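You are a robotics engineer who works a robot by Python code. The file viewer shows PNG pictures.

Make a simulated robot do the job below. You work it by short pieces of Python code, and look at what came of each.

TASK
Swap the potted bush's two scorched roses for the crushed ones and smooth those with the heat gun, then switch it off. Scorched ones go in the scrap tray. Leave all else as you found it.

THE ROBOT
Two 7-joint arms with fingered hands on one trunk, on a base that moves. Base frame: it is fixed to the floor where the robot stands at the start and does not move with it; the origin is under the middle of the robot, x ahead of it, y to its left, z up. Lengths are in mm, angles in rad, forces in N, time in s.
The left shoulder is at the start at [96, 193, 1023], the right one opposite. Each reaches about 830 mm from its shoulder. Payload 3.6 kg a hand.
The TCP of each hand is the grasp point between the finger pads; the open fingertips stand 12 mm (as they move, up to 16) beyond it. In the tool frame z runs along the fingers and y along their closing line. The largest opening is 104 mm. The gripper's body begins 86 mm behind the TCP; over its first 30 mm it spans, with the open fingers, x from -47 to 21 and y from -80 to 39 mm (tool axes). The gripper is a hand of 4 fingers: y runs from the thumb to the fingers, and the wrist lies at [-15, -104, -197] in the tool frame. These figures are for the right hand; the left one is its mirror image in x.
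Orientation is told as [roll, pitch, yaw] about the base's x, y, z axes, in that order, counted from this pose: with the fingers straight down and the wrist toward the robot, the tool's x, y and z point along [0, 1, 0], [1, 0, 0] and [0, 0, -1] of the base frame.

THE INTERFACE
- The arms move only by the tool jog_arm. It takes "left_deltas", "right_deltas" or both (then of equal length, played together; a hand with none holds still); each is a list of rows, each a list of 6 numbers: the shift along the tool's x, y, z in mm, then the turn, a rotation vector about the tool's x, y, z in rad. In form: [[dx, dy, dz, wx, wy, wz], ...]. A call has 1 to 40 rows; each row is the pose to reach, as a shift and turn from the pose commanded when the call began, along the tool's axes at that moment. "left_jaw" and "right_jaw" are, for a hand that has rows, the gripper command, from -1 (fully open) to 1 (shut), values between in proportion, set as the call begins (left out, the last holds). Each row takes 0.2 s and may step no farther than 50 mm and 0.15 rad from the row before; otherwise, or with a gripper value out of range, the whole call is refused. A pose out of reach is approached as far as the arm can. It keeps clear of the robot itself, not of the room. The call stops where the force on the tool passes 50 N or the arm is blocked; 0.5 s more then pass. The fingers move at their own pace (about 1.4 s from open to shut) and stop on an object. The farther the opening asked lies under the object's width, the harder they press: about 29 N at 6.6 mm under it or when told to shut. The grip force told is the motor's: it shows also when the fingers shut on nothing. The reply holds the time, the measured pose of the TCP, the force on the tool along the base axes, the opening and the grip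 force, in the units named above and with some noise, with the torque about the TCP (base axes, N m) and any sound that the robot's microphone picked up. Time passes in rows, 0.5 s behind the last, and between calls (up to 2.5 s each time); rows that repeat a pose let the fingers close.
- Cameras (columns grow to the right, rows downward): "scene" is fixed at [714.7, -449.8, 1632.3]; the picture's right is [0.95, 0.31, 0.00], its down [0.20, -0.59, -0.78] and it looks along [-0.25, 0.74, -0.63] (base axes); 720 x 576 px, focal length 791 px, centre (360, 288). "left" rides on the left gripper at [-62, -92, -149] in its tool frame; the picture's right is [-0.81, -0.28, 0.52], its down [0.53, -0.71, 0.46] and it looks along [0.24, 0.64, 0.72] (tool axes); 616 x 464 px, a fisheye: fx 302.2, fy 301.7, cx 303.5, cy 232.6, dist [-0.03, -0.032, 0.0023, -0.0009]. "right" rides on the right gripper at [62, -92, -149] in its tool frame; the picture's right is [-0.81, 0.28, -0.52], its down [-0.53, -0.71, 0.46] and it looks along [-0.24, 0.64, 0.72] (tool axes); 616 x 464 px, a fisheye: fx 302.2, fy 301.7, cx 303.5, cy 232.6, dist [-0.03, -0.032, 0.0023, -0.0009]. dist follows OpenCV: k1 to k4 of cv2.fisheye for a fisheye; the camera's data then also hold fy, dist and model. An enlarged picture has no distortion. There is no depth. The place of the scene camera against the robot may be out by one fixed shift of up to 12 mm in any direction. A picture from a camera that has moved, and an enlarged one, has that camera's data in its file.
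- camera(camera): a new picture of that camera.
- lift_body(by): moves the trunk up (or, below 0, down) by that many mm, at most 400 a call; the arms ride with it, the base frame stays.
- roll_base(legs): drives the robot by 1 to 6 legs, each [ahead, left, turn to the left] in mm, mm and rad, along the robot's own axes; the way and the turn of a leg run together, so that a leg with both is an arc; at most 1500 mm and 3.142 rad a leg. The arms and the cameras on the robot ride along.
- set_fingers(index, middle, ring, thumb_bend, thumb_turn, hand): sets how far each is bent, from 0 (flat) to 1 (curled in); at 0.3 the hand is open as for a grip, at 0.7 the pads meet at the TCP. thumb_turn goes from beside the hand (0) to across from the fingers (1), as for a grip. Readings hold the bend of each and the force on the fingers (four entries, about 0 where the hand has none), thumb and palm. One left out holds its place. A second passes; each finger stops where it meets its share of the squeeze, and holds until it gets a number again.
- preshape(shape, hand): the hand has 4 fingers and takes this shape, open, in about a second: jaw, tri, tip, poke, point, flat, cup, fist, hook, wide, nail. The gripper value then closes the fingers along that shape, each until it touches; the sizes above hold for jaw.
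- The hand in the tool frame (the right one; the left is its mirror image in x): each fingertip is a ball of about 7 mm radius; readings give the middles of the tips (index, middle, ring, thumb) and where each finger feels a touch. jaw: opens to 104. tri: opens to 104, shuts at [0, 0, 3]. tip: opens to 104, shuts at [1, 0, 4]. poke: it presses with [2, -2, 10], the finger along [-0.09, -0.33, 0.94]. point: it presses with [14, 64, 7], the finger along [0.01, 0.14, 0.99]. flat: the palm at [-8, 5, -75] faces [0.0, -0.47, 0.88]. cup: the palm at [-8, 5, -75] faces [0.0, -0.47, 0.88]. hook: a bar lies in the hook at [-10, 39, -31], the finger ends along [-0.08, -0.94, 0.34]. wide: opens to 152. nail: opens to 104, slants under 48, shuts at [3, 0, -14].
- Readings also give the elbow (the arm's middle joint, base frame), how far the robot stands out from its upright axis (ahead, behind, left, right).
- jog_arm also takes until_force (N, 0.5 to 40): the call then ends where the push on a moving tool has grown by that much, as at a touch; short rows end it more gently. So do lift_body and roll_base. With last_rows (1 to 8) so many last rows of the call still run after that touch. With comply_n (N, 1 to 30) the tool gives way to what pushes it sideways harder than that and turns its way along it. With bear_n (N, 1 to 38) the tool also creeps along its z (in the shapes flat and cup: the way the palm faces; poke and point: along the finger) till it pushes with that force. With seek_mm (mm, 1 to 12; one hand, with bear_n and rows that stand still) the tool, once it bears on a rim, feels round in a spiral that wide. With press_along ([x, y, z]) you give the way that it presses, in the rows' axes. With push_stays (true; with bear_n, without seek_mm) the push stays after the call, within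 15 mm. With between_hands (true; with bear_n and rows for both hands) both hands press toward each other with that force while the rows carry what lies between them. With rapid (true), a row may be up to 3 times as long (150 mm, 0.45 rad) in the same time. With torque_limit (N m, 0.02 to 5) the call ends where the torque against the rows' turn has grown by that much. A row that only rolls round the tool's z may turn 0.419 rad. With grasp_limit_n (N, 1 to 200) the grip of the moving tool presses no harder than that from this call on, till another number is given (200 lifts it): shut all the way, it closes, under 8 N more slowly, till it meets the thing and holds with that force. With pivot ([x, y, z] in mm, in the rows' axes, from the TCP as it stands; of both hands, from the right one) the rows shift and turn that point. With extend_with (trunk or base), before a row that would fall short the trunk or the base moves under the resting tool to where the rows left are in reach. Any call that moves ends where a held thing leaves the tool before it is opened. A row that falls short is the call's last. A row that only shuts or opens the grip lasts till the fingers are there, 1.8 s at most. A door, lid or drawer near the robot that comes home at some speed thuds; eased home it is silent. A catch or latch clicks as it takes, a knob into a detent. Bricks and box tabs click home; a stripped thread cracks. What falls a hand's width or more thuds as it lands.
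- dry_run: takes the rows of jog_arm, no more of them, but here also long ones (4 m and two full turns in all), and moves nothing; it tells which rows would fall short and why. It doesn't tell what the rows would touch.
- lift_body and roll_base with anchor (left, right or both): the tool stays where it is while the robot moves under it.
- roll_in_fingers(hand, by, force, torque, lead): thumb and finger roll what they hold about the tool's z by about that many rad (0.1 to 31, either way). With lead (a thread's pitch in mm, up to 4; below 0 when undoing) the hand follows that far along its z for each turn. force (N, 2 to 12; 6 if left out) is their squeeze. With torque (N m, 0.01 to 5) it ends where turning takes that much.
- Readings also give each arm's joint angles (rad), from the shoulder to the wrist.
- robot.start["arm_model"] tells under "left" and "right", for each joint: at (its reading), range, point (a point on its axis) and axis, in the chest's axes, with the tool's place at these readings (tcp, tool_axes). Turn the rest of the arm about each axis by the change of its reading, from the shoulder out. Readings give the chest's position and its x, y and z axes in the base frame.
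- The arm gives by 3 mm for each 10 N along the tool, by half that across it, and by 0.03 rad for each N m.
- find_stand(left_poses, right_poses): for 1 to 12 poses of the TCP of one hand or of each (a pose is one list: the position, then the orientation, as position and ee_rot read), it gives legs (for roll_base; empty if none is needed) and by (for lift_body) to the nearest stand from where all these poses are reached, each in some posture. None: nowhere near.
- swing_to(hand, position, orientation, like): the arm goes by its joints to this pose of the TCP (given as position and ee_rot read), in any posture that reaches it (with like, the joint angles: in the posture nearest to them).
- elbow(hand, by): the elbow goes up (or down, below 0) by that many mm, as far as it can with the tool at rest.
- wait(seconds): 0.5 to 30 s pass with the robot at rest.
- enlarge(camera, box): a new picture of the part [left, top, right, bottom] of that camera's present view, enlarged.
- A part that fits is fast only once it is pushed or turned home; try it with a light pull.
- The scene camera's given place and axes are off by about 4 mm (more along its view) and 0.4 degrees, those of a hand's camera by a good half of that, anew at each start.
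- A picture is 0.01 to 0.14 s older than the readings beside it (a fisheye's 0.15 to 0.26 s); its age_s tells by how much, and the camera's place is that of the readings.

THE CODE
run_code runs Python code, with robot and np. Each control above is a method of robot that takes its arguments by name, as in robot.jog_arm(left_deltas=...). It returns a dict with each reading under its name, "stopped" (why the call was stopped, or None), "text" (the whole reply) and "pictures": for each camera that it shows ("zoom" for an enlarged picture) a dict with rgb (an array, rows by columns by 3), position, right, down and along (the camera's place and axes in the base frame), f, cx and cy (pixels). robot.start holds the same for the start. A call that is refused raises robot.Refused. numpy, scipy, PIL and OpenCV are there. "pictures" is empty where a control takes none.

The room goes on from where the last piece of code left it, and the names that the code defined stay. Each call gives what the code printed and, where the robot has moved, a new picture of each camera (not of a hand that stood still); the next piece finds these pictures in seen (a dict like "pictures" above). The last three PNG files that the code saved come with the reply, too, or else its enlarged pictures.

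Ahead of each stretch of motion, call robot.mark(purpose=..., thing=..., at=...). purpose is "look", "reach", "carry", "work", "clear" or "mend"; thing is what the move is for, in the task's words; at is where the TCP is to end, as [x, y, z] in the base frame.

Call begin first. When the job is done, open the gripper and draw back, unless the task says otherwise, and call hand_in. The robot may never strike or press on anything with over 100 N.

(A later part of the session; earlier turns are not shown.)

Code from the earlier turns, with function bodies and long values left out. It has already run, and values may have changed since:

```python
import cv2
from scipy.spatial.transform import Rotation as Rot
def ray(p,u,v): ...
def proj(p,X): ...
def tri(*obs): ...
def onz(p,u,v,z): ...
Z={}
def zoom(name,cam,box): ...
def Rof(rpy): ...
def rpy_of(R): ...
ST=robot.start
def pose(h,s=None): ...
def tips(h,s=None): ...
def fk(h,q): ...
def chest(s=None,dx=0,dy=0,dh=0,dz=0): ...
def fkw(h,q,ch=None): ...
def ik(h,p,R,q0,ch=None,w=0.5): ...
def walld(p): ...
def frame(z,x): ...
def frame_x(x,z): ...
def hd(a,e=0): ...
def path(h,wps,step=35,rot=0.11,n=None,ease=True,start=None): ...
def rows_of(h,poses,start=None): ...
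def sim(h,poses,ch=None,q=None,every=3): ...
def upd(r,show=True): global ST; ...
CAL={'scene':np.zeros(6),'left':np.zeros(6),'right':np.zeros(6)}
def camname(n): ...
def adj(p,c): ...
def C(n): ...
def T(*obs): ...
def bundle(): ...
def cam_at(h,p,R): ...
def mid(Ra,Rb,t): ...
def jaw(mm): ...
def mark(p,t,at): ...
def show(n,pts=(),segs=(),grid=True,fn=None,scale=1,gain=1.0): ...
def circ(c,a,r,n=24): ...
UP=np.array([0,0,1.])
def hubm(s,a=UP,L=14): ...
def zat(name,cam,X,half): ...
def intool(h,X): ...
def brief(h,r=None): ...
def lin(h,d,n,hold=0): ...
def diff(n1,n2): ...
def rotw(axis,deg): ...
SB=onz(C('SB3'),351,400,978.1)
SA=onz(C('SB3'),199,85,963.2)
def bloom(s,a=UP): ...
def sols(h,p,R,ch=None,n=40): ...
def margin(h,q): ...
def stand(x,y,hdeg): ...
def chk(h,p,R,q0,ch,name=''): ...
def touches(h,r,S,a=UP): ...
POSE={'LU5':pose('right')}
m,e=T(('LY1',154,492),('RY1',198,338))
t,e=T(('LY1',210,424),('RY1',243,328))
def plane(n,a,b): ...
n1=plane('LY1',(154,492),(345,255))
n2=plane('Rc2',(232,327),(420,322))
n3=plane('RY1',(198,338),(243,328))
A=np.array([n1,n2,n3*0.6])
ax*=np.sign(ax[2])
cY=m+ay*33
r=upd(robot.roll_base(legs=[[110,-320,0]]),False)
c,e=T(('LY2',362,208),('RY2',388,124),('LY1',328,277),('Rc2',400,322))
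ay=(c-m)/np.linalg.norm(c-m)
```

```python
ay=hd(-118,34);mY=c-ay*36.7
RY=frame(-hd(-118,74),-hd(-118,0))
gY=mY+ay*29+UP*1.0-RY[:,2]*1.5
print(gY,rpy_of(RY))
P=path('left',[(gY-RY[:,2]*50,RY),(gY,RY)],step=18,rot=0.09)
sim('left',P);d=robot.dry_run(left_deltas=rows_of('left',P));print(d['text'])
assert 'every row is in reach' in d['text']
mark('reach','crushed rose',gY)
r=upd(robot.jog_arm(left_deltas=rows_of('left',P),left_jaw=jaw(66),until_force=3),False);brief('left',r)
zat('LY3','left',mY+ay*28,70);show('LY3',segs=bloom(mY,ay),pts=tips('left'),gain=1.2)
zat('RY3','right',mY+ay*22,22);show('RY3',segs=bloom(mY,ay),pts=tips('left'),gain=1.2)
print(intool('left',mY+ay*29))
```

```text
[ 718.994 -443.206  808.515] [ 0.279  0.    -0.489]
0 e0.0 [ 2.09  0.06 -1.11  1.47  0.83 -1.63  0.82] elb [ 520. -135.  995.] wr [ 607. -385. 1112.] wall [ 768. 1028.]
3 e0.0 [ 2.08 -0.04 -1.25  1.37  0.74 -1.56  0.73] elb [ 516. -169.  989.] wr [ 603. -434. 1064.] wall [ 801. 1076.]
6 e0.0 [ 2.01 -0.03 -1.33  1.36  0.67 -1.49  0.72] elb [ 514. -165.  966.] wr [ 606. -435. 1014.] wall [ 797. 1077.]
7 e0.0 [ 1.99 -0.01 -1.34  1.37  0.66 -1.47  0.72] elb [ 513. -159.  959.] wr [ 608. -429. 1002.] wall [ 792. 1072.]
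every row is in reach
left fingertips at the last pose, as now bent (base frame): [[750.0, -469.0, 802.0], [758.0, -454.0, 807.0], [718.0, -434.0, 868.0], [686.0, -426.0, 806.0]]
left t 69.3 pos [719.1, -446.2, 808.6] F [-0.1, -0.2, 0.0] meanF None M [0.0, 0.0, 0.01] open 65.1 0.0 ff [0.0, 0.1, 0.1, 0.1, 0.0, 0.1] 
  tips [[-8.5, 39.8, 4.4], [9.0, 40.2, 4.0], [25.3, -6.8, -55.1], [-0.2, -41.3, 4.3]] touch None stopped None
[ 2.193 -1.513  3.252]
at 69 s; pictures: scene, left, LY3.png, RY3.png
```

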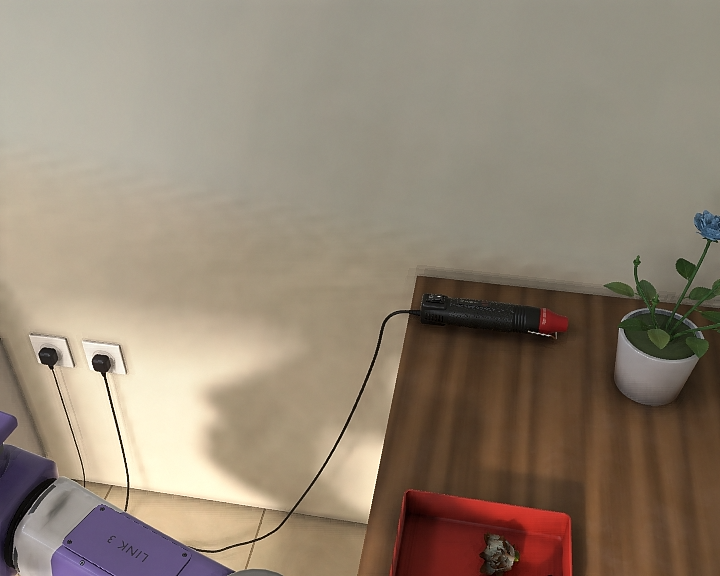

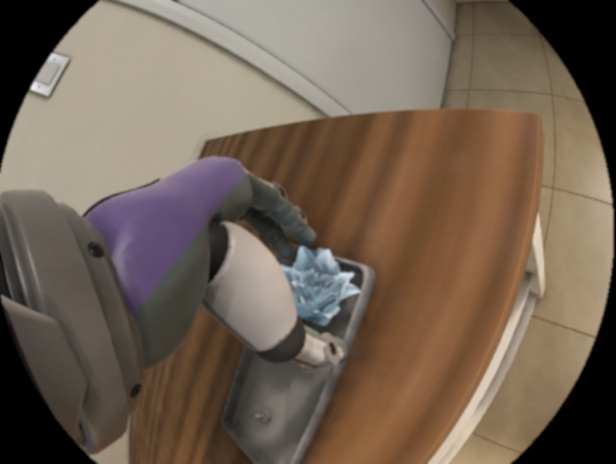

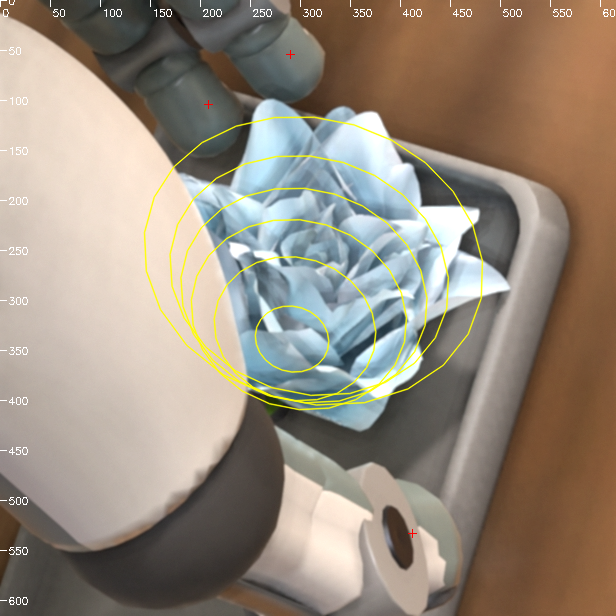

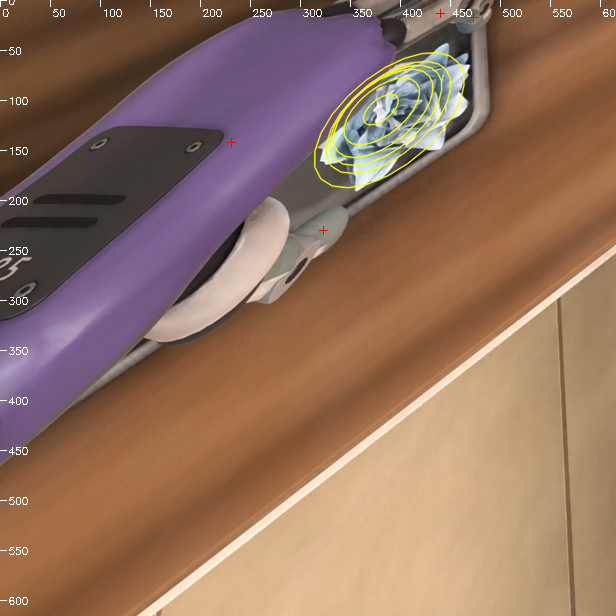

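```python
r=upd(robot.jog_arm(left_deltas=[[2.0,-1.3,0.3,0,0,0]]*11,left_jaw=1,grasp_limit_n=4.5),False);brief('left',r);print(ST['left_bend'])
touches('left',r,mY,ay)
zat('LY4','left',mY+ay*28,70);show('LY4',segs=bloom(mY,ay)[-1:],gain=1.2)
zat('RY4','right',mY+ay*22,22);show('RY4',gain=1.2)
```

```text
left t 72.0 pos [719.6, -443.3, 808.2] F [0.2, -0.1, 0.2] meanF [-0.05, 0.2, 0.08] M [-0.02, 0.01, 0.02] open 24.7 3.0 ff [0.2, 2.0, 0.1, 0.1, 2.3, 0.0] 
  tips [[-7.6, 20.2, 4.3], [9.3, 9.6, 4.6], [25.2, -5.8, -60.1], [0.0, -26.3, 2.9]] touch [None, [5.1, 5.9, 5.0], None, [0.5, -19.0, 3.1]] stopped None
[0.6, 0.67, 0.98, 0.57, 1.0]
touch rel [ -2.7   -18.919  14.977] h 23.3 r 6.9
touch rel [-27.007 -11.588  15.408] h 27.6 r 18.4
at 72 s; pictures: scene, left, LY4.png, RY4.png
```

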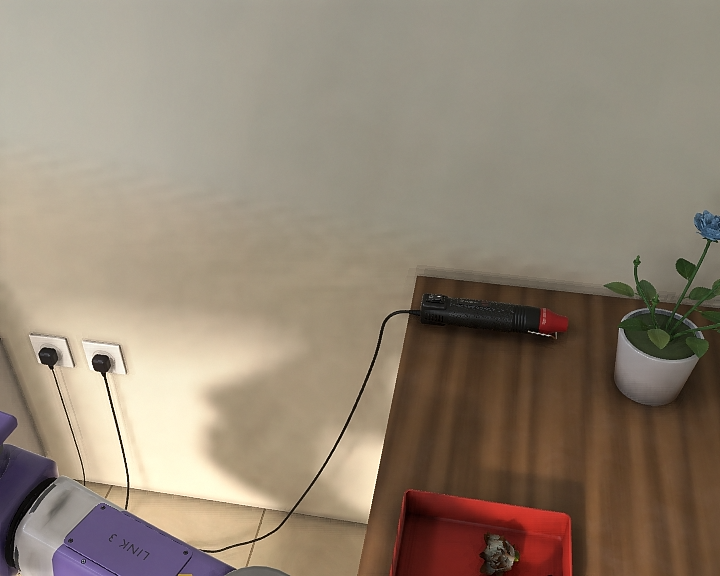

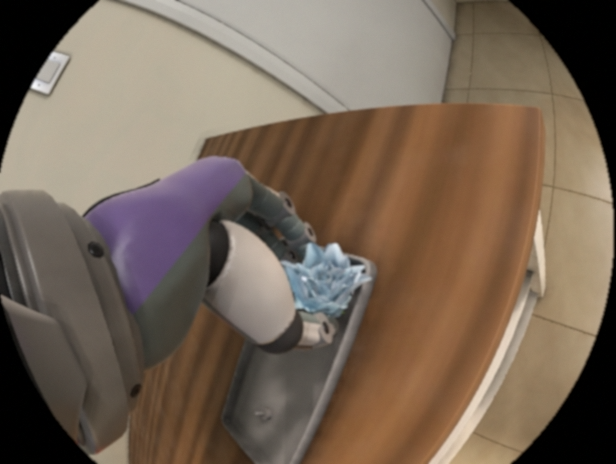

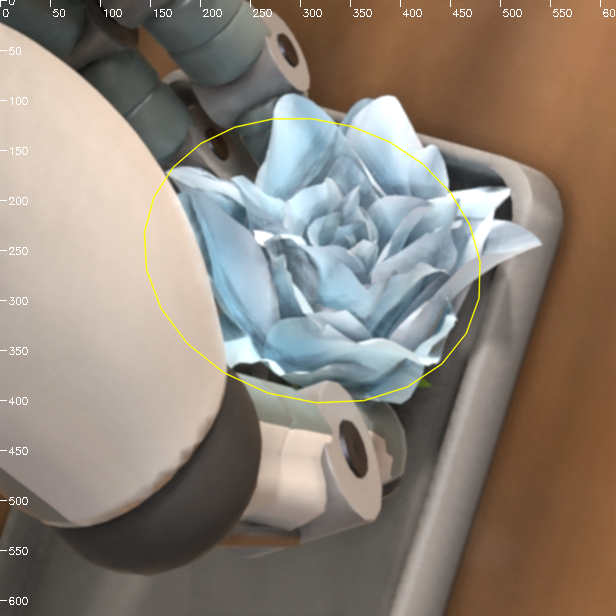

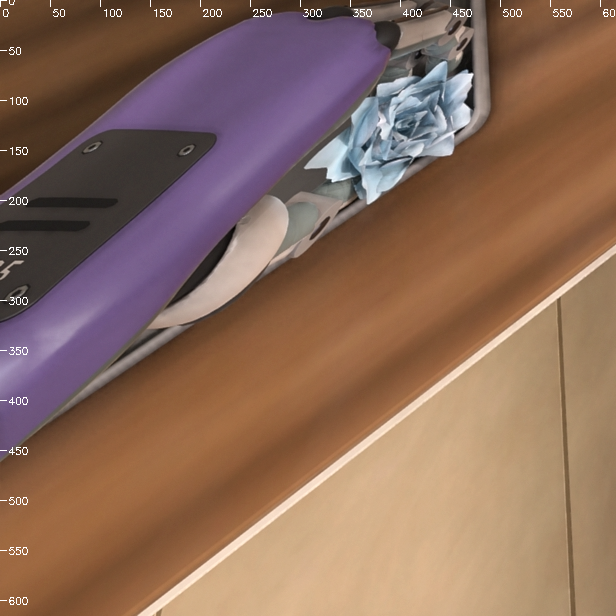

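```python
r=upd(robot.wait(seconds=0.5),False);brief('left',r);print(ST['left_bend'])
touches('left',r,mY,ay)
zat('LY5','left',mY+ay*28,70);show('LY5',segs=bloom(mY,ay)[-1:],gain=1.2)
zat('RY5','right',mY+ay*22,22);show('RY5',gain=1.2)
```

```text
left t 72.5 pos [719.6, -443.3, 808.3] F [-0.9, 0.7, 0.4] meanF [0.19, 0.08, 0.6] M [0.01, 0.01, 0.03] open 24.7 3.6 ff [0.3, 1.9, 0.0, 0.0, 2.4, 0.0] 
  tips [[-7.6, 20.2, 4.3], [9.3, 9.6, 4.6], [25.2, -5.8, -60.1], [0.0, -26.3, 2.9]] touch [None, [5.1, 6.3, 4.9], None, [0.2, -19.9, 2.7]] stopped None
[0.6, 0.67, 0.98, 0.57, 1.0]
touch rel [ -2.36  -19.131  15.175] h 23.4 r 7.3
touch rel [-27.99  -11.517  15.805] h 28.2 r 19.3
at 72 s; pictures: scene, LY5.png, RY5.png
```

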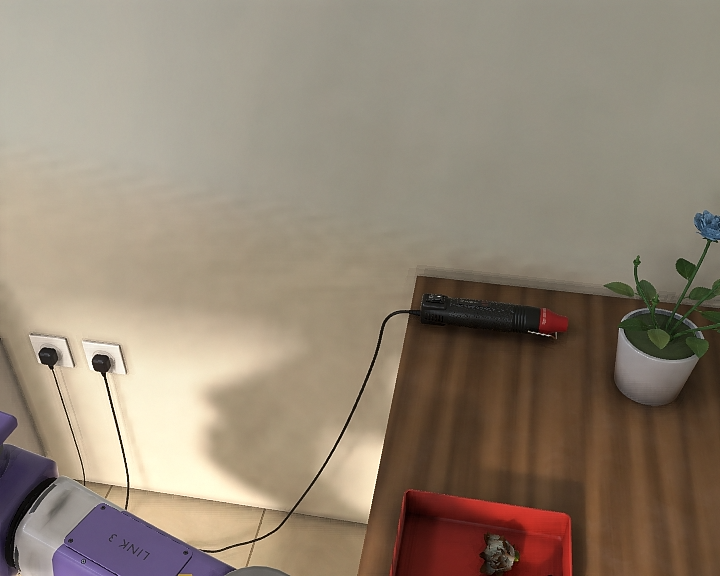

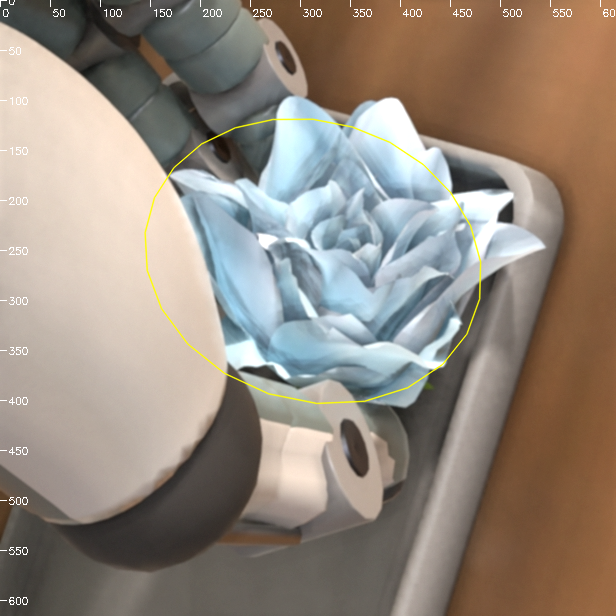

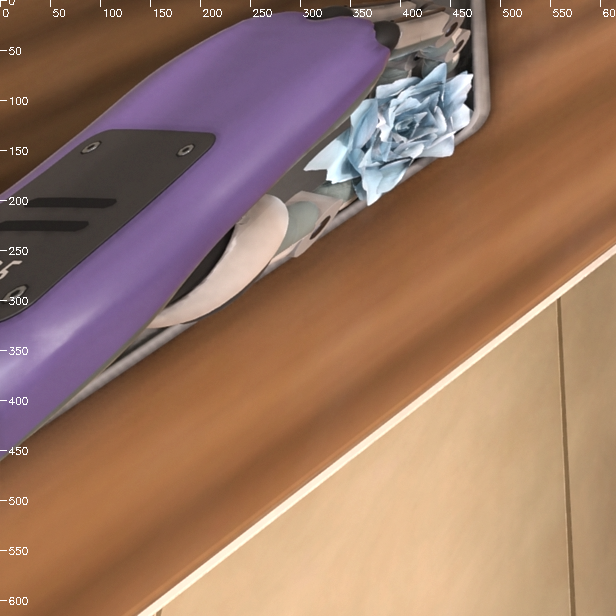

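```python
mark('carry','crushed rose',gY+UP*30)
r=upd(robot.jog_arm(left_deltas=lin('left',ay*0+UP*30,7)),False);brief('left',r);print(ST['left_bend'])
X=pose('left')[0]
zat('LY6','left',X,70);show('LY6',gain=1.2)
zat('RY6','right',X,18);show('RY6',gain=1.2)
```

```text
left t 74.3 pos [719.1, -442.5, 837.8] F [-0.1, 0.4, 0.6] meanF None M [0.01, -0.02, 0.02] open 23.7 2.9 ff [0.4, 2.3, 0.1, 0.1, 3.0, 0.0] 
  tips [[-7.6, 20.2, 4.3], [8.0, 9.8, 4.6], [25.2, -5.8, -60.1], [-0.8, -24.6, 2.9]] touch [[-8.4, 14.5, 2.2], [4.5, 6.5, 4.7], None, [-0.3, -19.0, 2.6]] stopped None
[0.6, 0.67, 0.98, 0.57, 1.0]
at 74 s; pictures: scene, left, LY6.png, RY6.png
```

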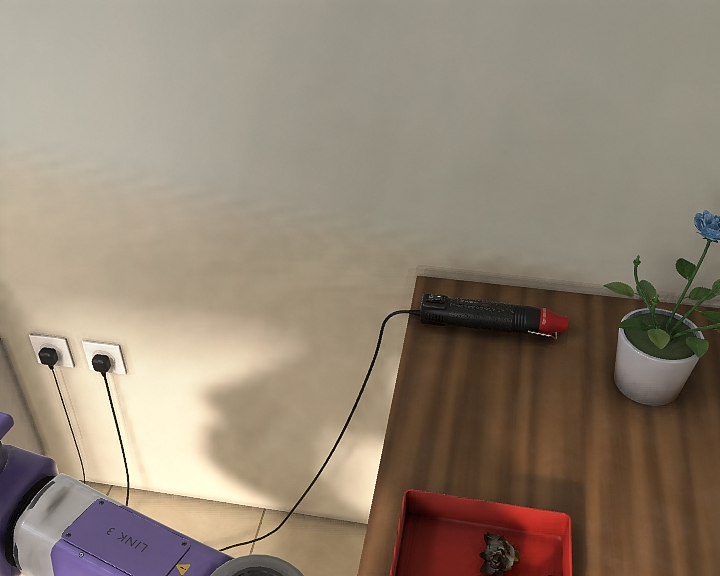

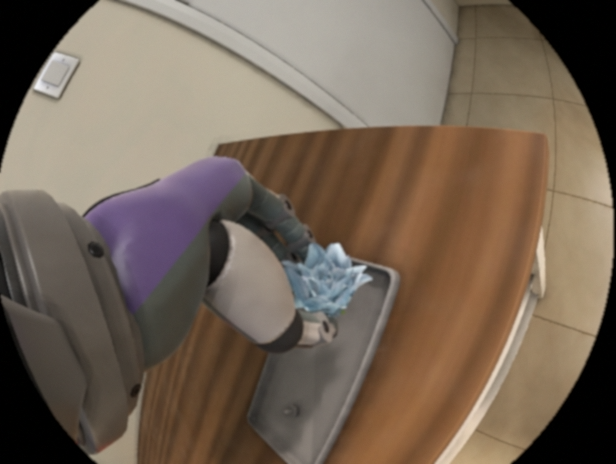

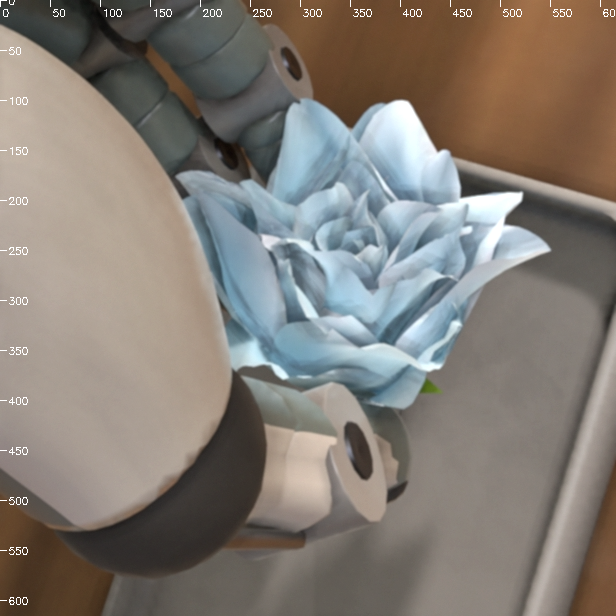

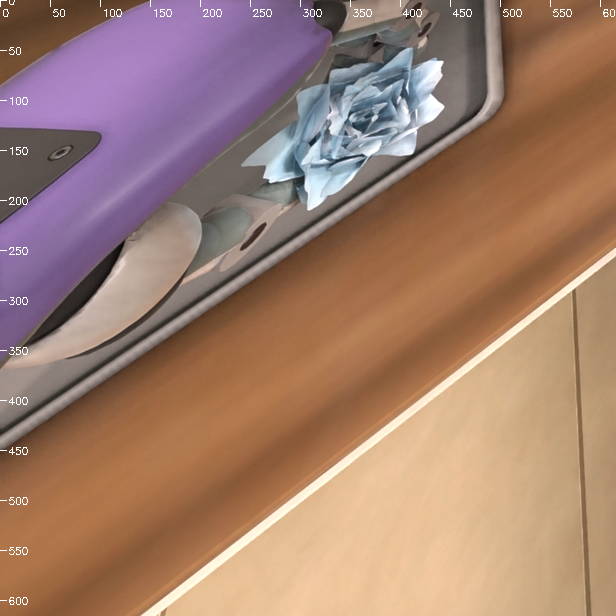

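```python
def Tb(x,y,h): return np.array([x,y,0.]),Rot.from_euler('z',h).as_matrix()
def to_now(p,R,st):
    t1,R1=Tb(st[0],st[1],np.radians(st[2]));t0,R0b=Tb(*ST['robot x, y, heading'])
    return t0+R0b@R1.T@(np.array(p,float)-t1),R0b@R1.T@R
def to_then(p,st):
    t1,R1=Tb(st[0],st[1],np.radians(st[2]));t0,R0b=Tb(*ST['robot x, y, heading'])
    return t1+(np.array(p,float)-t0)@R0b@R1.T
S1=(190,105,16)
RAi=frame(hd(-22,-49),-UP);RBi=frame(hd(68,-60),UP)
wL=to_now([715,520,1020],RAi,S1);wRr=to_now([660,245,940],RBi,S1)
print(wL[0],wRr[0])
p0,Rl=pose('left')
PL=path('left',[(p0+[-10,25,70],mid(Rl,wL[1],0.15)),(wL[0],wL[1])],step=28,rot=0.09)
PR=path('right',[wRr],n=len(PL));print(len(PL))
q=sim('left',PL);qr=sim('right',PR)
print(robot.dry_run(left_deltas=rows_of('left',PL),right_deltas=rows_of('right',PR))['text'])
ch=stand(*S1)
chk('left',[715,520,1020],RAi,q,ch,'wait');chk('left',SA+UP*25,RAi,q,ch,'insA');chk('right',[660,245,940],RBi,qr,ch,'wait');chk('right',SB+UP*33,RBi,qr,ch,'insB')
```

```text
[ 728.015  -64.376 1020.   ] [ 600.843 -314.331  940.   ]
21
0 e0.0 [ 2.17  0.03 -1.42  1.42  0.83 -1.47  0.84] elb [ 519. -147. 1009.] wr [ 602. -422. 1048.] wall [ 781. 1064.]
3 e0.0 [ 2.21  0.1  -1.33  1.54  0.84 -1.57  1.  ] elb [ 520. -124. 1025.] wr [ 588. -397. 1093.] wall [ 757. 1037.]
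6 e0.0 [ 2.21  0.21 -1.25  1.67  0.82 -1.65  1.2 ] elb [ 518.  -88. 1027.] wr [ 577. -356. 1118.] wall [721. 995.]
9 e0.0 [ 2.19  0.37 -1.15  1.82  0.8  -1.74  1.42] elb [ 508.  -40. 1025.] wr [ 565. -298. 1141.] wall [672. 936.]
12 e0.0 [ 2.15  0.55 -1.03  1.94  0.8  -1.79  1.6 ] elb [ 486.   15. 1016.] wr [ 556. -228. 1156.] wall [615. 865.]
15 e0.0 [ 2.09  0.73 -0.91  2.    0.82 -1.77  1.73] elb [ 454.   65. 1005.] wr [ 551. -158. 1162.] wall [561. 796.]
18 e0.0 [ 2.02  0.89 -0.82  2.    0.84 -1.72  1.81] elb [420. 102. 997.] wr [ 551.  -98. 1161.] wall [521. 736.]
20 e0.0 [ 1.97  0.97 -0.77  1.98  0.85 -1.66  1.84] elb [399. 120. 994.] wr [ 553.  -61. 1159.] wall [500. 700.]
0 e0.0 [ 2.44  1.37 -1.42  1.69 -1.83  1.21 -1.93] elb [ 294. -812. 1044.] wr [ 557. -750. 1149.] wall [1408. 1383.]
3 e0.0 [ 2.44  1.37 -1.42  1.86 -1.88  1.25 -1.75] elb [ 295. -812. 1044.] wr [ 544. -702. 1144.] wall [1408. 1333.]
6 e0.0 [ 2.44  1.32 -1.43  2.04 -1.95  1.32 -1.54] elb [ 309. -807. 1047.] wr [ 528. -640. 1137.] wall [1405. 1270.]
9 e0.0 [ 2.45  1.2  -1.44  2.2  -2.02  1.43 -1.28] elb [ 344. -792. 1055.] wr [ 508. -565. 1129.] wall [1395. 1192.]
12 e0.0 [ 2.45  0.99 -1.45  2.3  -2.06  1.57 -1.01] elb [ 397. -757. 1069.] wr [ 488. -487. 1120.] wall [1367. 1113.]
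15 e0.0 [ 2.46  0.76 -1.47  2.32 -2.07  1.69 -0.8 ] elb [ 445. -706. 1081.] wr [ 471. -420. 1112.] wall [1324. 1044.]
18 e0.0 [ 2.46  0.57 -1.48  2.29 -2.07  1.76 -0.66] elb [ 477. -656. 1089.] wr [ 457. -368. 1107.] wall [1279.  991.]
20 e0.0 [ 2.46  0.46 -1.48  2.26 -2.06  1.8  -0.6 ] elb [ 490. -625. 1092.] wr [ 450. -339. 1103.] wall [1250.  961.]
every row is in reach
left fingertips at the last pose, as now bent (base frame): [[749.0, -54.0, 1024.0], [734.0, -55.0, 1013.0], [680.0, -34.0, 1051.0], [716.0, -86.0, 1019.0]]
right fingertips at the last pose, as now bent (base frame): [[623.0, -319.0, 941.0], [614.0, -332.0, 932.0], [563.0, -353.0, 982.0], [582.0, -298.0, 937.0]]
   wait left e0.0 m0.34 [ 1.97  0.97 -0.77  1.98  0.85 -1.66  1.84] el [348. 608. 994.] wr [ 545.  476. 1159.] wall [  9. 167.]
   insA left e0.0 m0.49 [ 1.98  0.8  -0.87  1.7   0.71 -1.51  1.78] el [396. 582. 982.] wr [ 625.  481. 1127.] wall [ 42. 173.]
   wait right e0.0 m0.21 [ 2.46  0.46 -1.48  2.26 -2.06  1.8  -0.6 ] el [ 637.  -84. 1092.] wr [ 521.  181. 1103.] wall [734. 456.]
   insB right e0.0 m0.29 [ 2.51 -0.11 -1.5   0.95 -2.09  1.43 -1.23] el [ 599.   89. 1111.] wr [ 682.  359. 1174.] wall [558. 302.]
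at 74 s; pictures: scene
```

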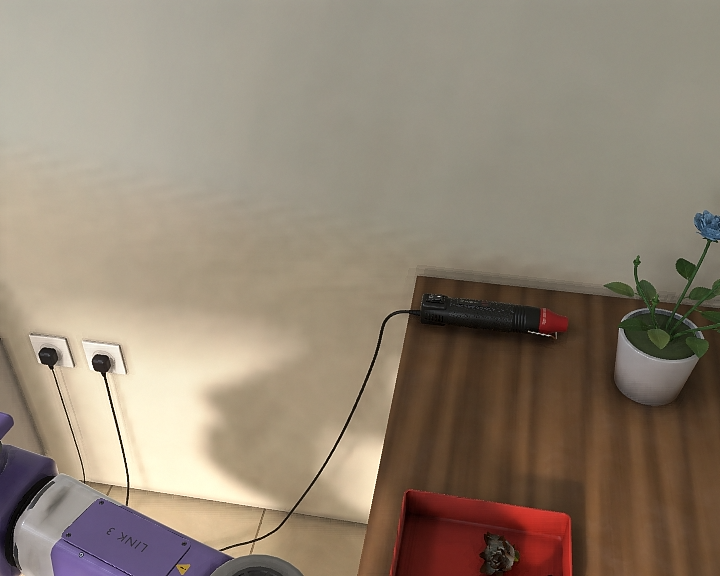

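```python
S1=(150,-10,5)
wL=to_now([725,522,1020],RAi,S1);wRr=to_now([650,235,940],RBi,S1)
PL=path('left',[(p0+[-10,25,70],mid(Rl,wL[1],0.15)),(wL[0],wL[1])],step=28,rot=0.09)
PR=path('right',[wRr],n=len(PL));print(len(PL),wL[0],wRr[0])
q=sim('left',PL,every=6);qr=sim('right',PR,every=6)
d=robot.dry_run(left_deltas=rows_of('left',PL),right_deltas=rows_of('right',PR));print(d['text'])
ch=stand(*S1)
chk('left',[725,522,1020],RAi,q,ch,'wait');chk('left',SA+UP*25,RAi,q,ch,'insA');chk('right',[650,235,940],RBi,qr,ch,'wait');chk('right',[650,270,880],RBi,qr,ch,'view')
print('min hand gap',min(np.linalg.norm(a[0]-b[0]) for a,b in zip(PL,PR)))
```

```text
27 [ 726.789  161.267 1020.   ] [ 628.738 -118.697  940.   ]
0 e0.0 [ 2.16  0.02 -1.42  1.41  0.82 -1.47  0.84] elb [ 519. -148. 1008.] wr [ 602. -423. 1046.] wall [ 782. 1065.]
6 e0.0 [ 2.22  0.17 -1.29  1.64  0.8  -1.65  1.16] elb [ 519. -100. 1028.] wr [ 577. -372. 1108.] wall [ 734. 1011.]
12 e0.0 [ 2.18  0.5  -1.12  1.91  0.78 -1.79  1.47] elb [ 494.   -1. 1022.] wr [ 558. -257. 1142.] wall [633. 894.]
18 e0.0 [ 2.06  0.97 -0.89  2.01  0.85 -1.69  1.62] elb [ 403.  117. 1007.] wr [ 548.  -83. 1158.] wall [503. 721.]
24 e0.0 [ 1.95  1.28 -0.77  1.77  0.96 -1.41  1.58] elb [ 319.  166. 1010.] wr [ 551.   82. 1160.] wall [443. 558.]
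26 e0.0 [ 1.93  1.31 -0.76  1.63  0.99 -1.34  1.54] elb [ 308.  170. 1012.] wr [ 554.  131. 1159.] wall [438. 510.]
0 e0.0 [ 2.44  1.37 -1.42  1.69 -1.82  1.2  -1.93] elb [ 296. -812. 1044.] wr [ 558. -749. 1150.] wall [1408. 1382.]
6 e0.0 [ 2.44  1.27 -1.43  1.97 -1.94  1.3  -1.58] elb [ 322. -802. 1050.] wr [ 544. -639. 1141.] wall [1402. 1271.]
12 e0.0 [ 2.45  0.92 -1.45  2.16 -2.05  1.48 -1.14] elb [ 412. -743. 1071.] wr [ 524. -483. 1128.] wall [1356. 1113.]
18 e0.0 [ 2.45  0.41 -1.49  2.03 -2.11  1.62 -0.84] elb [ 497. -609. 1091.] wr [ 503. -320. 1115.] wall [1234.  950.]
24 e0.0 [ 2.45  0.03 -1.51  1.76 -2.14  1.63 -0.77] elb [ 511. -491. 1093.] wr [ 489. -203. 1106.] wall [1120.  831.]
26 e0.0 [ 2.45 -0.07 -1.52  1.66 -2.14  1.62 -0.78] elb [ 507. -460. 1092.] wr [ 485. -171. 1103.] wall [1088.  800.]
every row is in reach
left fingertips at the last pose, as now bent (base frame): [[746.0, 175.0, 1024.0], [731.0, 171.0, 1013.0], [675.0, 182.0, 1051.0], [720.0, 138.0, 1020.0]]
right fingertips at the last pose, as now bent (base frame): [[652.0, -119.0, 941.0], [646.0, -134.0, 932.0], [599.0, -164.0, 982.0], [607.0, -106.0, 938.0]]
   wait left e0.0 m0.67 [ 1.93  1.31 -0.76  1.63  0.99 -1.34  1.54] el [ 307.  496. 1012.] wr [ 555.  478. 1159.] wall [114. 166.]
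   insA left e0.0 m0.76 [ 1.96  1.11 -0.82  1.38  0.88 -1.25  1.48] el [366. 474. 999.] wr [ 625.  481. 1127.] wall [144. 173.]
   wait right e0.0 m0.33 [ 2.45 -0.07 -1.52  1.66 -2.14  1.62 -0.78] el [ 557. -115. 1092.] wr [ 511.  171. 1103.] wall [754. 465.]
   view right e0.0 m0.21 [ 2.35 -0.19 -1.62  1.55 -2.24  1.55 -0.73] el [ 552.  -80. 1060.] wr [ 511.  206. 1043.] wall [719. 430.]
min hand gap 183.67210346753907
at 74 s; pictures: scene
```

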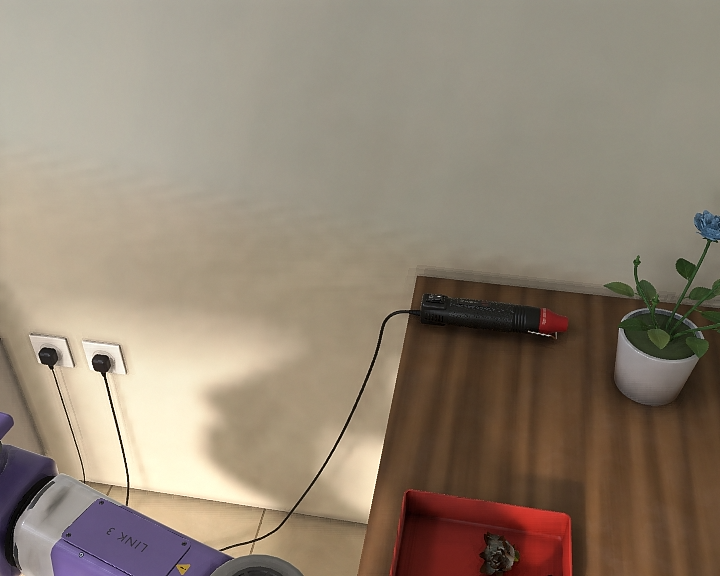

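```python
mark('carry','crushed roses',SA+UP*25)
r=upd(robot.jog_arm(left_deltas=rows_of('left',PL),right_deltas=rows_of('right',PR)),False);brief('left',r);brief('right',r)
print(ST['left_joint angles'],ST['left_elbow'],ST['stands out'])
pts=fkw('left',ST['left_joint angles'])[2];w=to_then(pts,S1);print(np.round(w),walld(w))
X=pose('left')[0]-UP*5
zat('SL1','scene',X,40);show('SL1',gain=1.3)
zat('RL1','right',X,30);show('RL1',gain=1.3)
POSE['SL1']=POSE['RL1']=pose('left')
zat('LR1','left',pose('right')[0]-UP*15,30);show('LR1',gain=1.3);POSE['LR1']=pose('right')
```

```text
left t 80.1 pos [728.4, 160.6, 1022.4] F [-0.3, -0.9, -1.0] meanF None M [0.02, 0.0, 0.03] open 23.5 2.4 ff [0.6, 2.2, 0.0, 0.1, 2.8, 0.0] 
  tips [[-7.6, 20.2, 4.3], [8.0, 9.8, 4.6], [25.2, -5.8, -60.1], [-0.8, -24.6, 2.9]] touch [[-6.3, 14.7, 1.8], [5.1, 5.5, 5.0], None, [0.0, -19.2, 2.9]] stopped None
right t 80.1 pos [628.4, -119.3, 940.2] F [0.0, -0.5, 0.1] meanF None M [-0.01, -0.01, 0.0] open 31.7 4.8 ff [1.3, 2.0, 0.0, 0.1, 3.5, 0.0] 
  tips [[9.8, 21.0, 4.0], [-9.6, 21.6, 3.8], [-25.0, -5.9, -63.2], [0.5, -24.2, 3.6]] touch [[8.8, 16.2, 7.8], [-8.7, 17.3, 4.0], None, [1.1, -21.2, -1.6]] stopped None
[1.895, 1.288, -0.71, 1.616, 0.977, -1.356, 1.515] [311.5, 165.1, 1012.0] [646.0, 292.0, 566.0, 260.0]
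[[ 235.  126. 1024.]
 [ 230.  194. 1024.]
 [ 247.  285. 1016.]
 [ 312.  496. 1012.]
 [ 396.  510. 1059.]
 [ 559.  479. 1163.]
 [ 598.  499. 1129.]] [471.593 403.744 315.445 115.897 113.472 166.044 151.749]
at 80 s; pictures: scene, right, left, SL1.png, RL1.png, LR1.png
```

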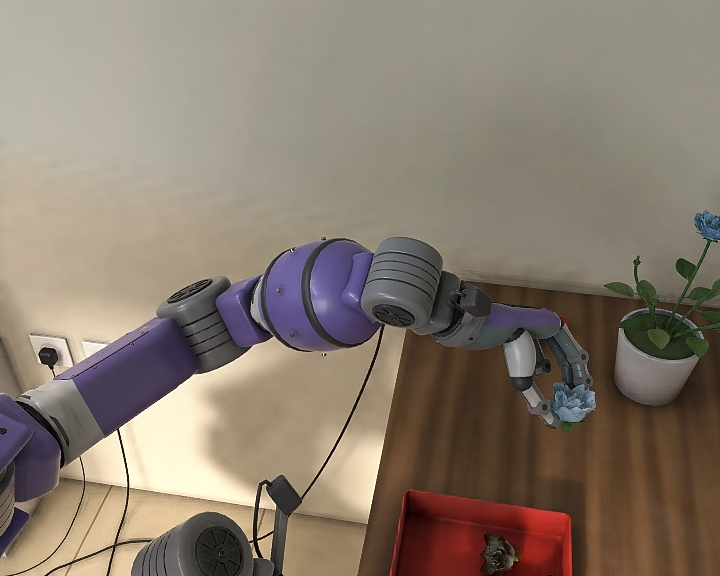

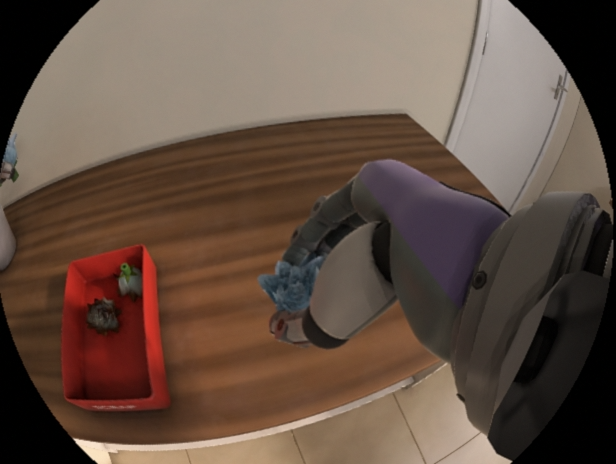

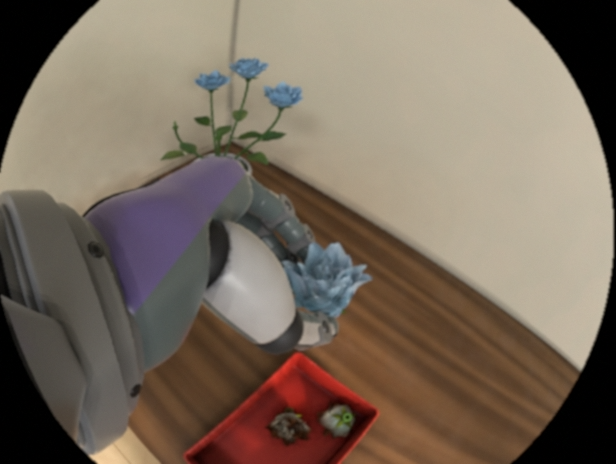

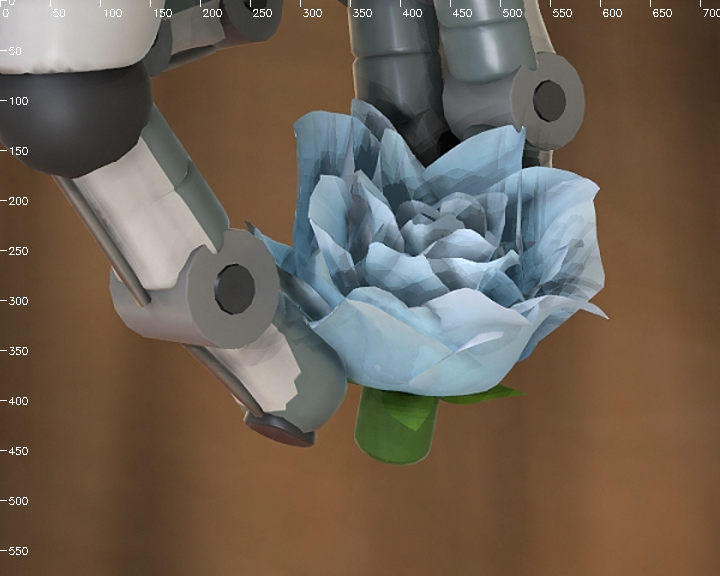

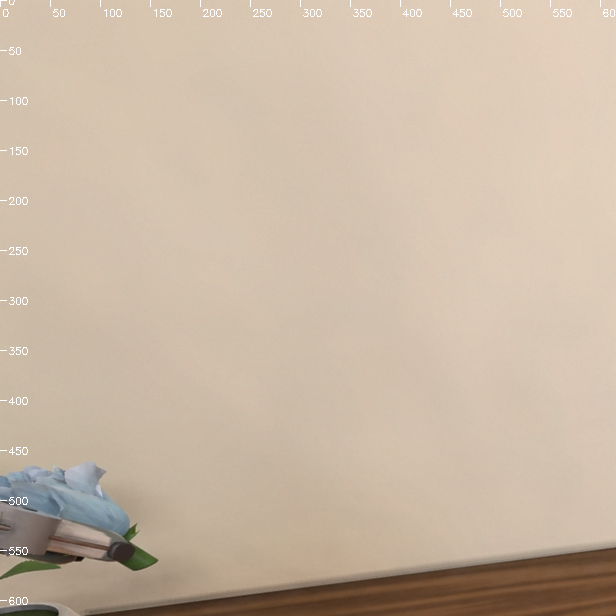

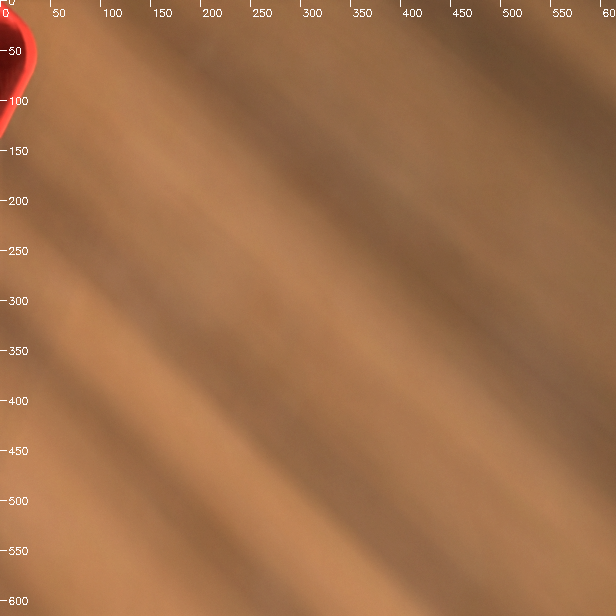

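```python
zoom('RL1','right',[0,160,30,195]);show('RL1',gain=1.3)
def leg(st):
    x,y,h=ST['robot x, y, heading'];th=np.radians(st[2])-h
    d=Rot.from_euler('z',-(h+th/2)).as_matrix()[:2,:2]@(np.array(st[:2],float)-[x,y])
    s=np.sinc(th/2/np.pi);return [float(d[0]/s),float(d[1]/s),float(th)]
print(leg(S1))
mark('carry','crushed roses',SA+UP*25)
r=upd(robot.roll_base(legs=[leg(S1)]),False);brief('left',r);brief('right',r);print(ST['robot x, y, heading'],ST['stands out'],ST['left_elbow'])
X=pose('left')[0]-UP*8
zat('SL2','scene',X,30);show('SL2',gain=1.3);POSE['SL2']=pose('left')
X=pose('right')[0]-UP*15
zat('SR2','scene',X,36);show('SR2',gain=1.3);POSE['SR2']=pose('right')
```

```text
[54.03020515045446, 310.204497528165, 0.08126646259971647]
left t 83.5 pos [727.2, 523.0, 1022.3] F [-0.1, 0.2, 0.2] meanF None M [0.01, 0.03, -0.04] open 23.5 3.3 ff [0.5, 2.2, 0.0, 0.0, 2.8, 0.0] 
  tips [[-7.6, 20.2, 4.3], [8.0, 9.8, 4.6], [25.2, -5.8, -60.1], [-0.8, -24.6, 2.9]] touch [[-7.0, 14.9, 2.2], [5.3, 4.9, 4.7], None, [0.0, -18.9, 3.1]] stopped None
right t 83.5 pos [650.2, 236.2, 940.2] F [0.0, -0.9, -0.4] meanF None M [0.03, 0.0, -0.01] open 31.7 4.3 ff [1.2, 1.9, 0.0, 0.0, 3.5, 0.1] 
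  tips [[9.8, 21.0, 4.0], [-9.6, 21.6, 3.8], [-25.0, -5.9, -63.2], [0.5, -24.2, 3.6]] touch [[8.8, 14.9, 7.8], [-7.8, 17.3, 4.1], None, [1.2, -20.8, -1.7]] stopped None
[150.4, -2.2, 0.09] [647.0, 291.0, 566.0, 260.0] [310.6, 496.8, 1010.7]
at 83 s; pictures: scene, right, left, RL1.png, SL2.png, SR2.png
```

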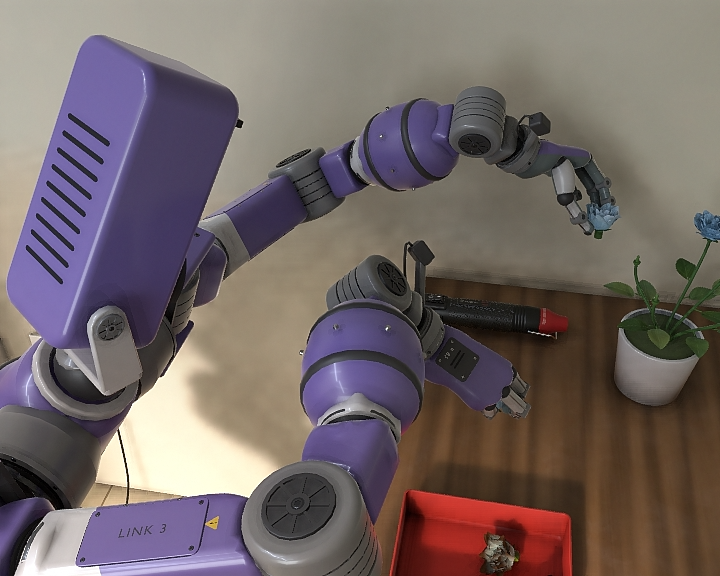

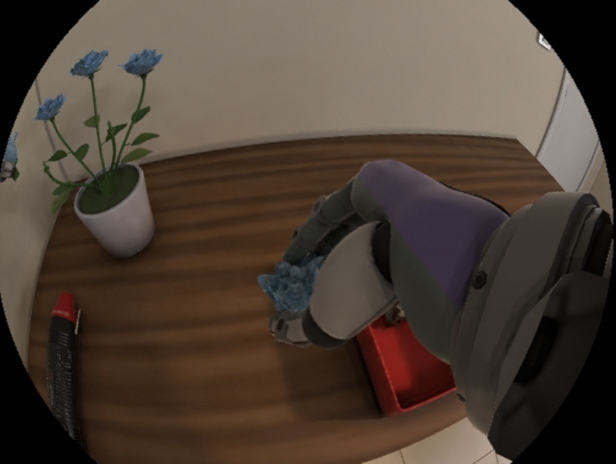

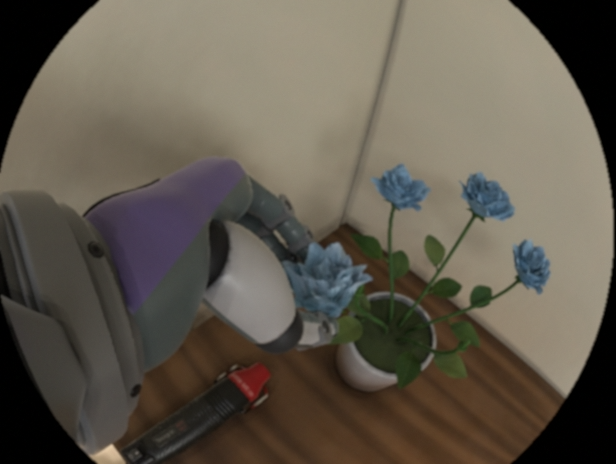

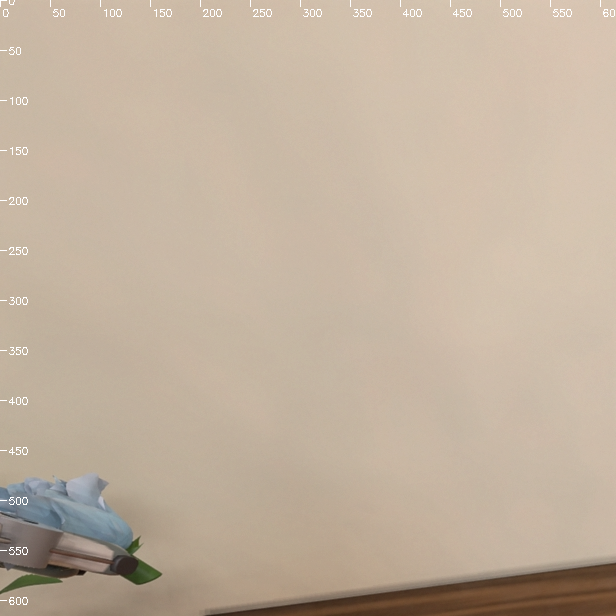

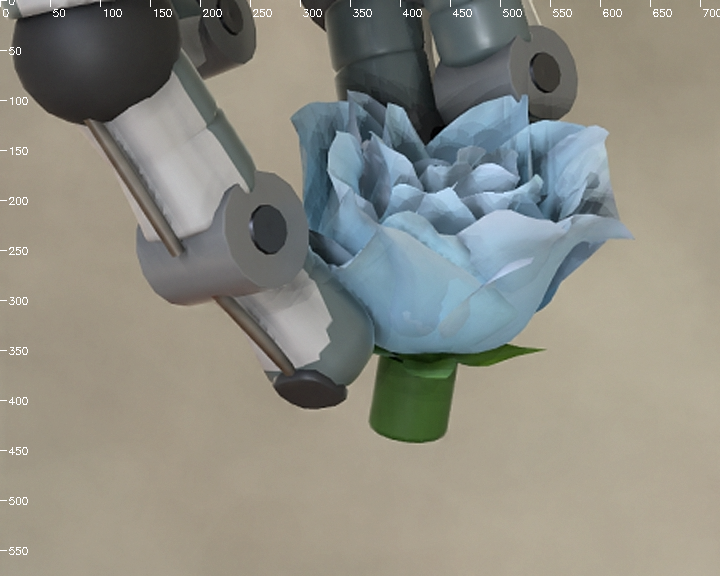

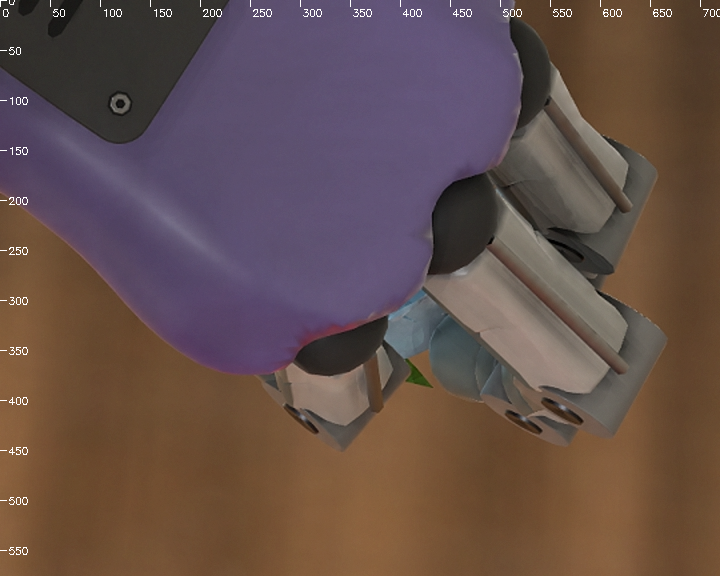

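```python
def Ct(n):
    c=dict(C(n));p,R=POSE[n];c['position']=R.T@(c['position']-p)
    for k in('right','down','along'):c[k]=R.T@c[k]
    return c
def TT(*obs): return tri(*[(Ct(n),u,v) for n,u,v in obs])
def look(name,cam,X,half,size_mm=30,up=UP,out=600,gain=1.3):
    # enlarged picture, re-projected onto an upright camera aimed at X
    p=robot.camera(camera=cam)['pictures'][cam];u,v=proj(adj(p,CAL[cam]),X);H,W=p['rgb'].shape[:2]
    z=robot.enlarge(camera=cam,box=[int(max(u-half,0)),int(max(v-half,0)),int(min(u+half,W)),int(min(v+half,H))])['pictures']['zoom']
    c=adj(z,CAL[cam]);a=np.array(X,float)-c['position'];dist=np.linalg.norm(a);a/=dist
    rt=np.cross(a,up);rt/=np.linalg.norm(rt);dn=np.cross(a,rt);f=out/2/size_mm*dist
    uu,vv=np.meshgrid(np.arange(out),np.arange(out));D=((uu-out/2)/f)[...,None]*rt+((vv-out/2)/f)[...,None]*dn+a
    zz=D@c['along'];mu=c['cx']+c['f']*(D@c['right'])/zz;mv=c['cy']+c['f']*(D@c['down'])/zz
    im=cv2.remap(z['rgb'],mu.astype(np.float32),mv.astype(np.float32),cv2.INTER_CUBIC)
    Z[name]=dict(position=c['position'],right=rt,down=dn,along=a,f=f,cx=out/2,cy=out/2,rgb=im,done=True);return Z[name]
def C(n): return Z[n] if Z[n].get('done') else adj(Z[n],CAL[camname(n)])
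X=pose('left')[0]-UP*8
look('RL2','right',X,26,size_mm=35);POSE['RL2']=pose('left');show('RL2',gain=1.6)
look('SL3','scene',X,30,size_mm=35);POSE['SL3']=pose('left');show('SL3',gain=1.4)
look('RA2','right',SA,22,size_mm=30);show('RA2',gain=1.6)
```

```text
at 83 s; pictures: RL2.png, SL3.png, RA2.png
```

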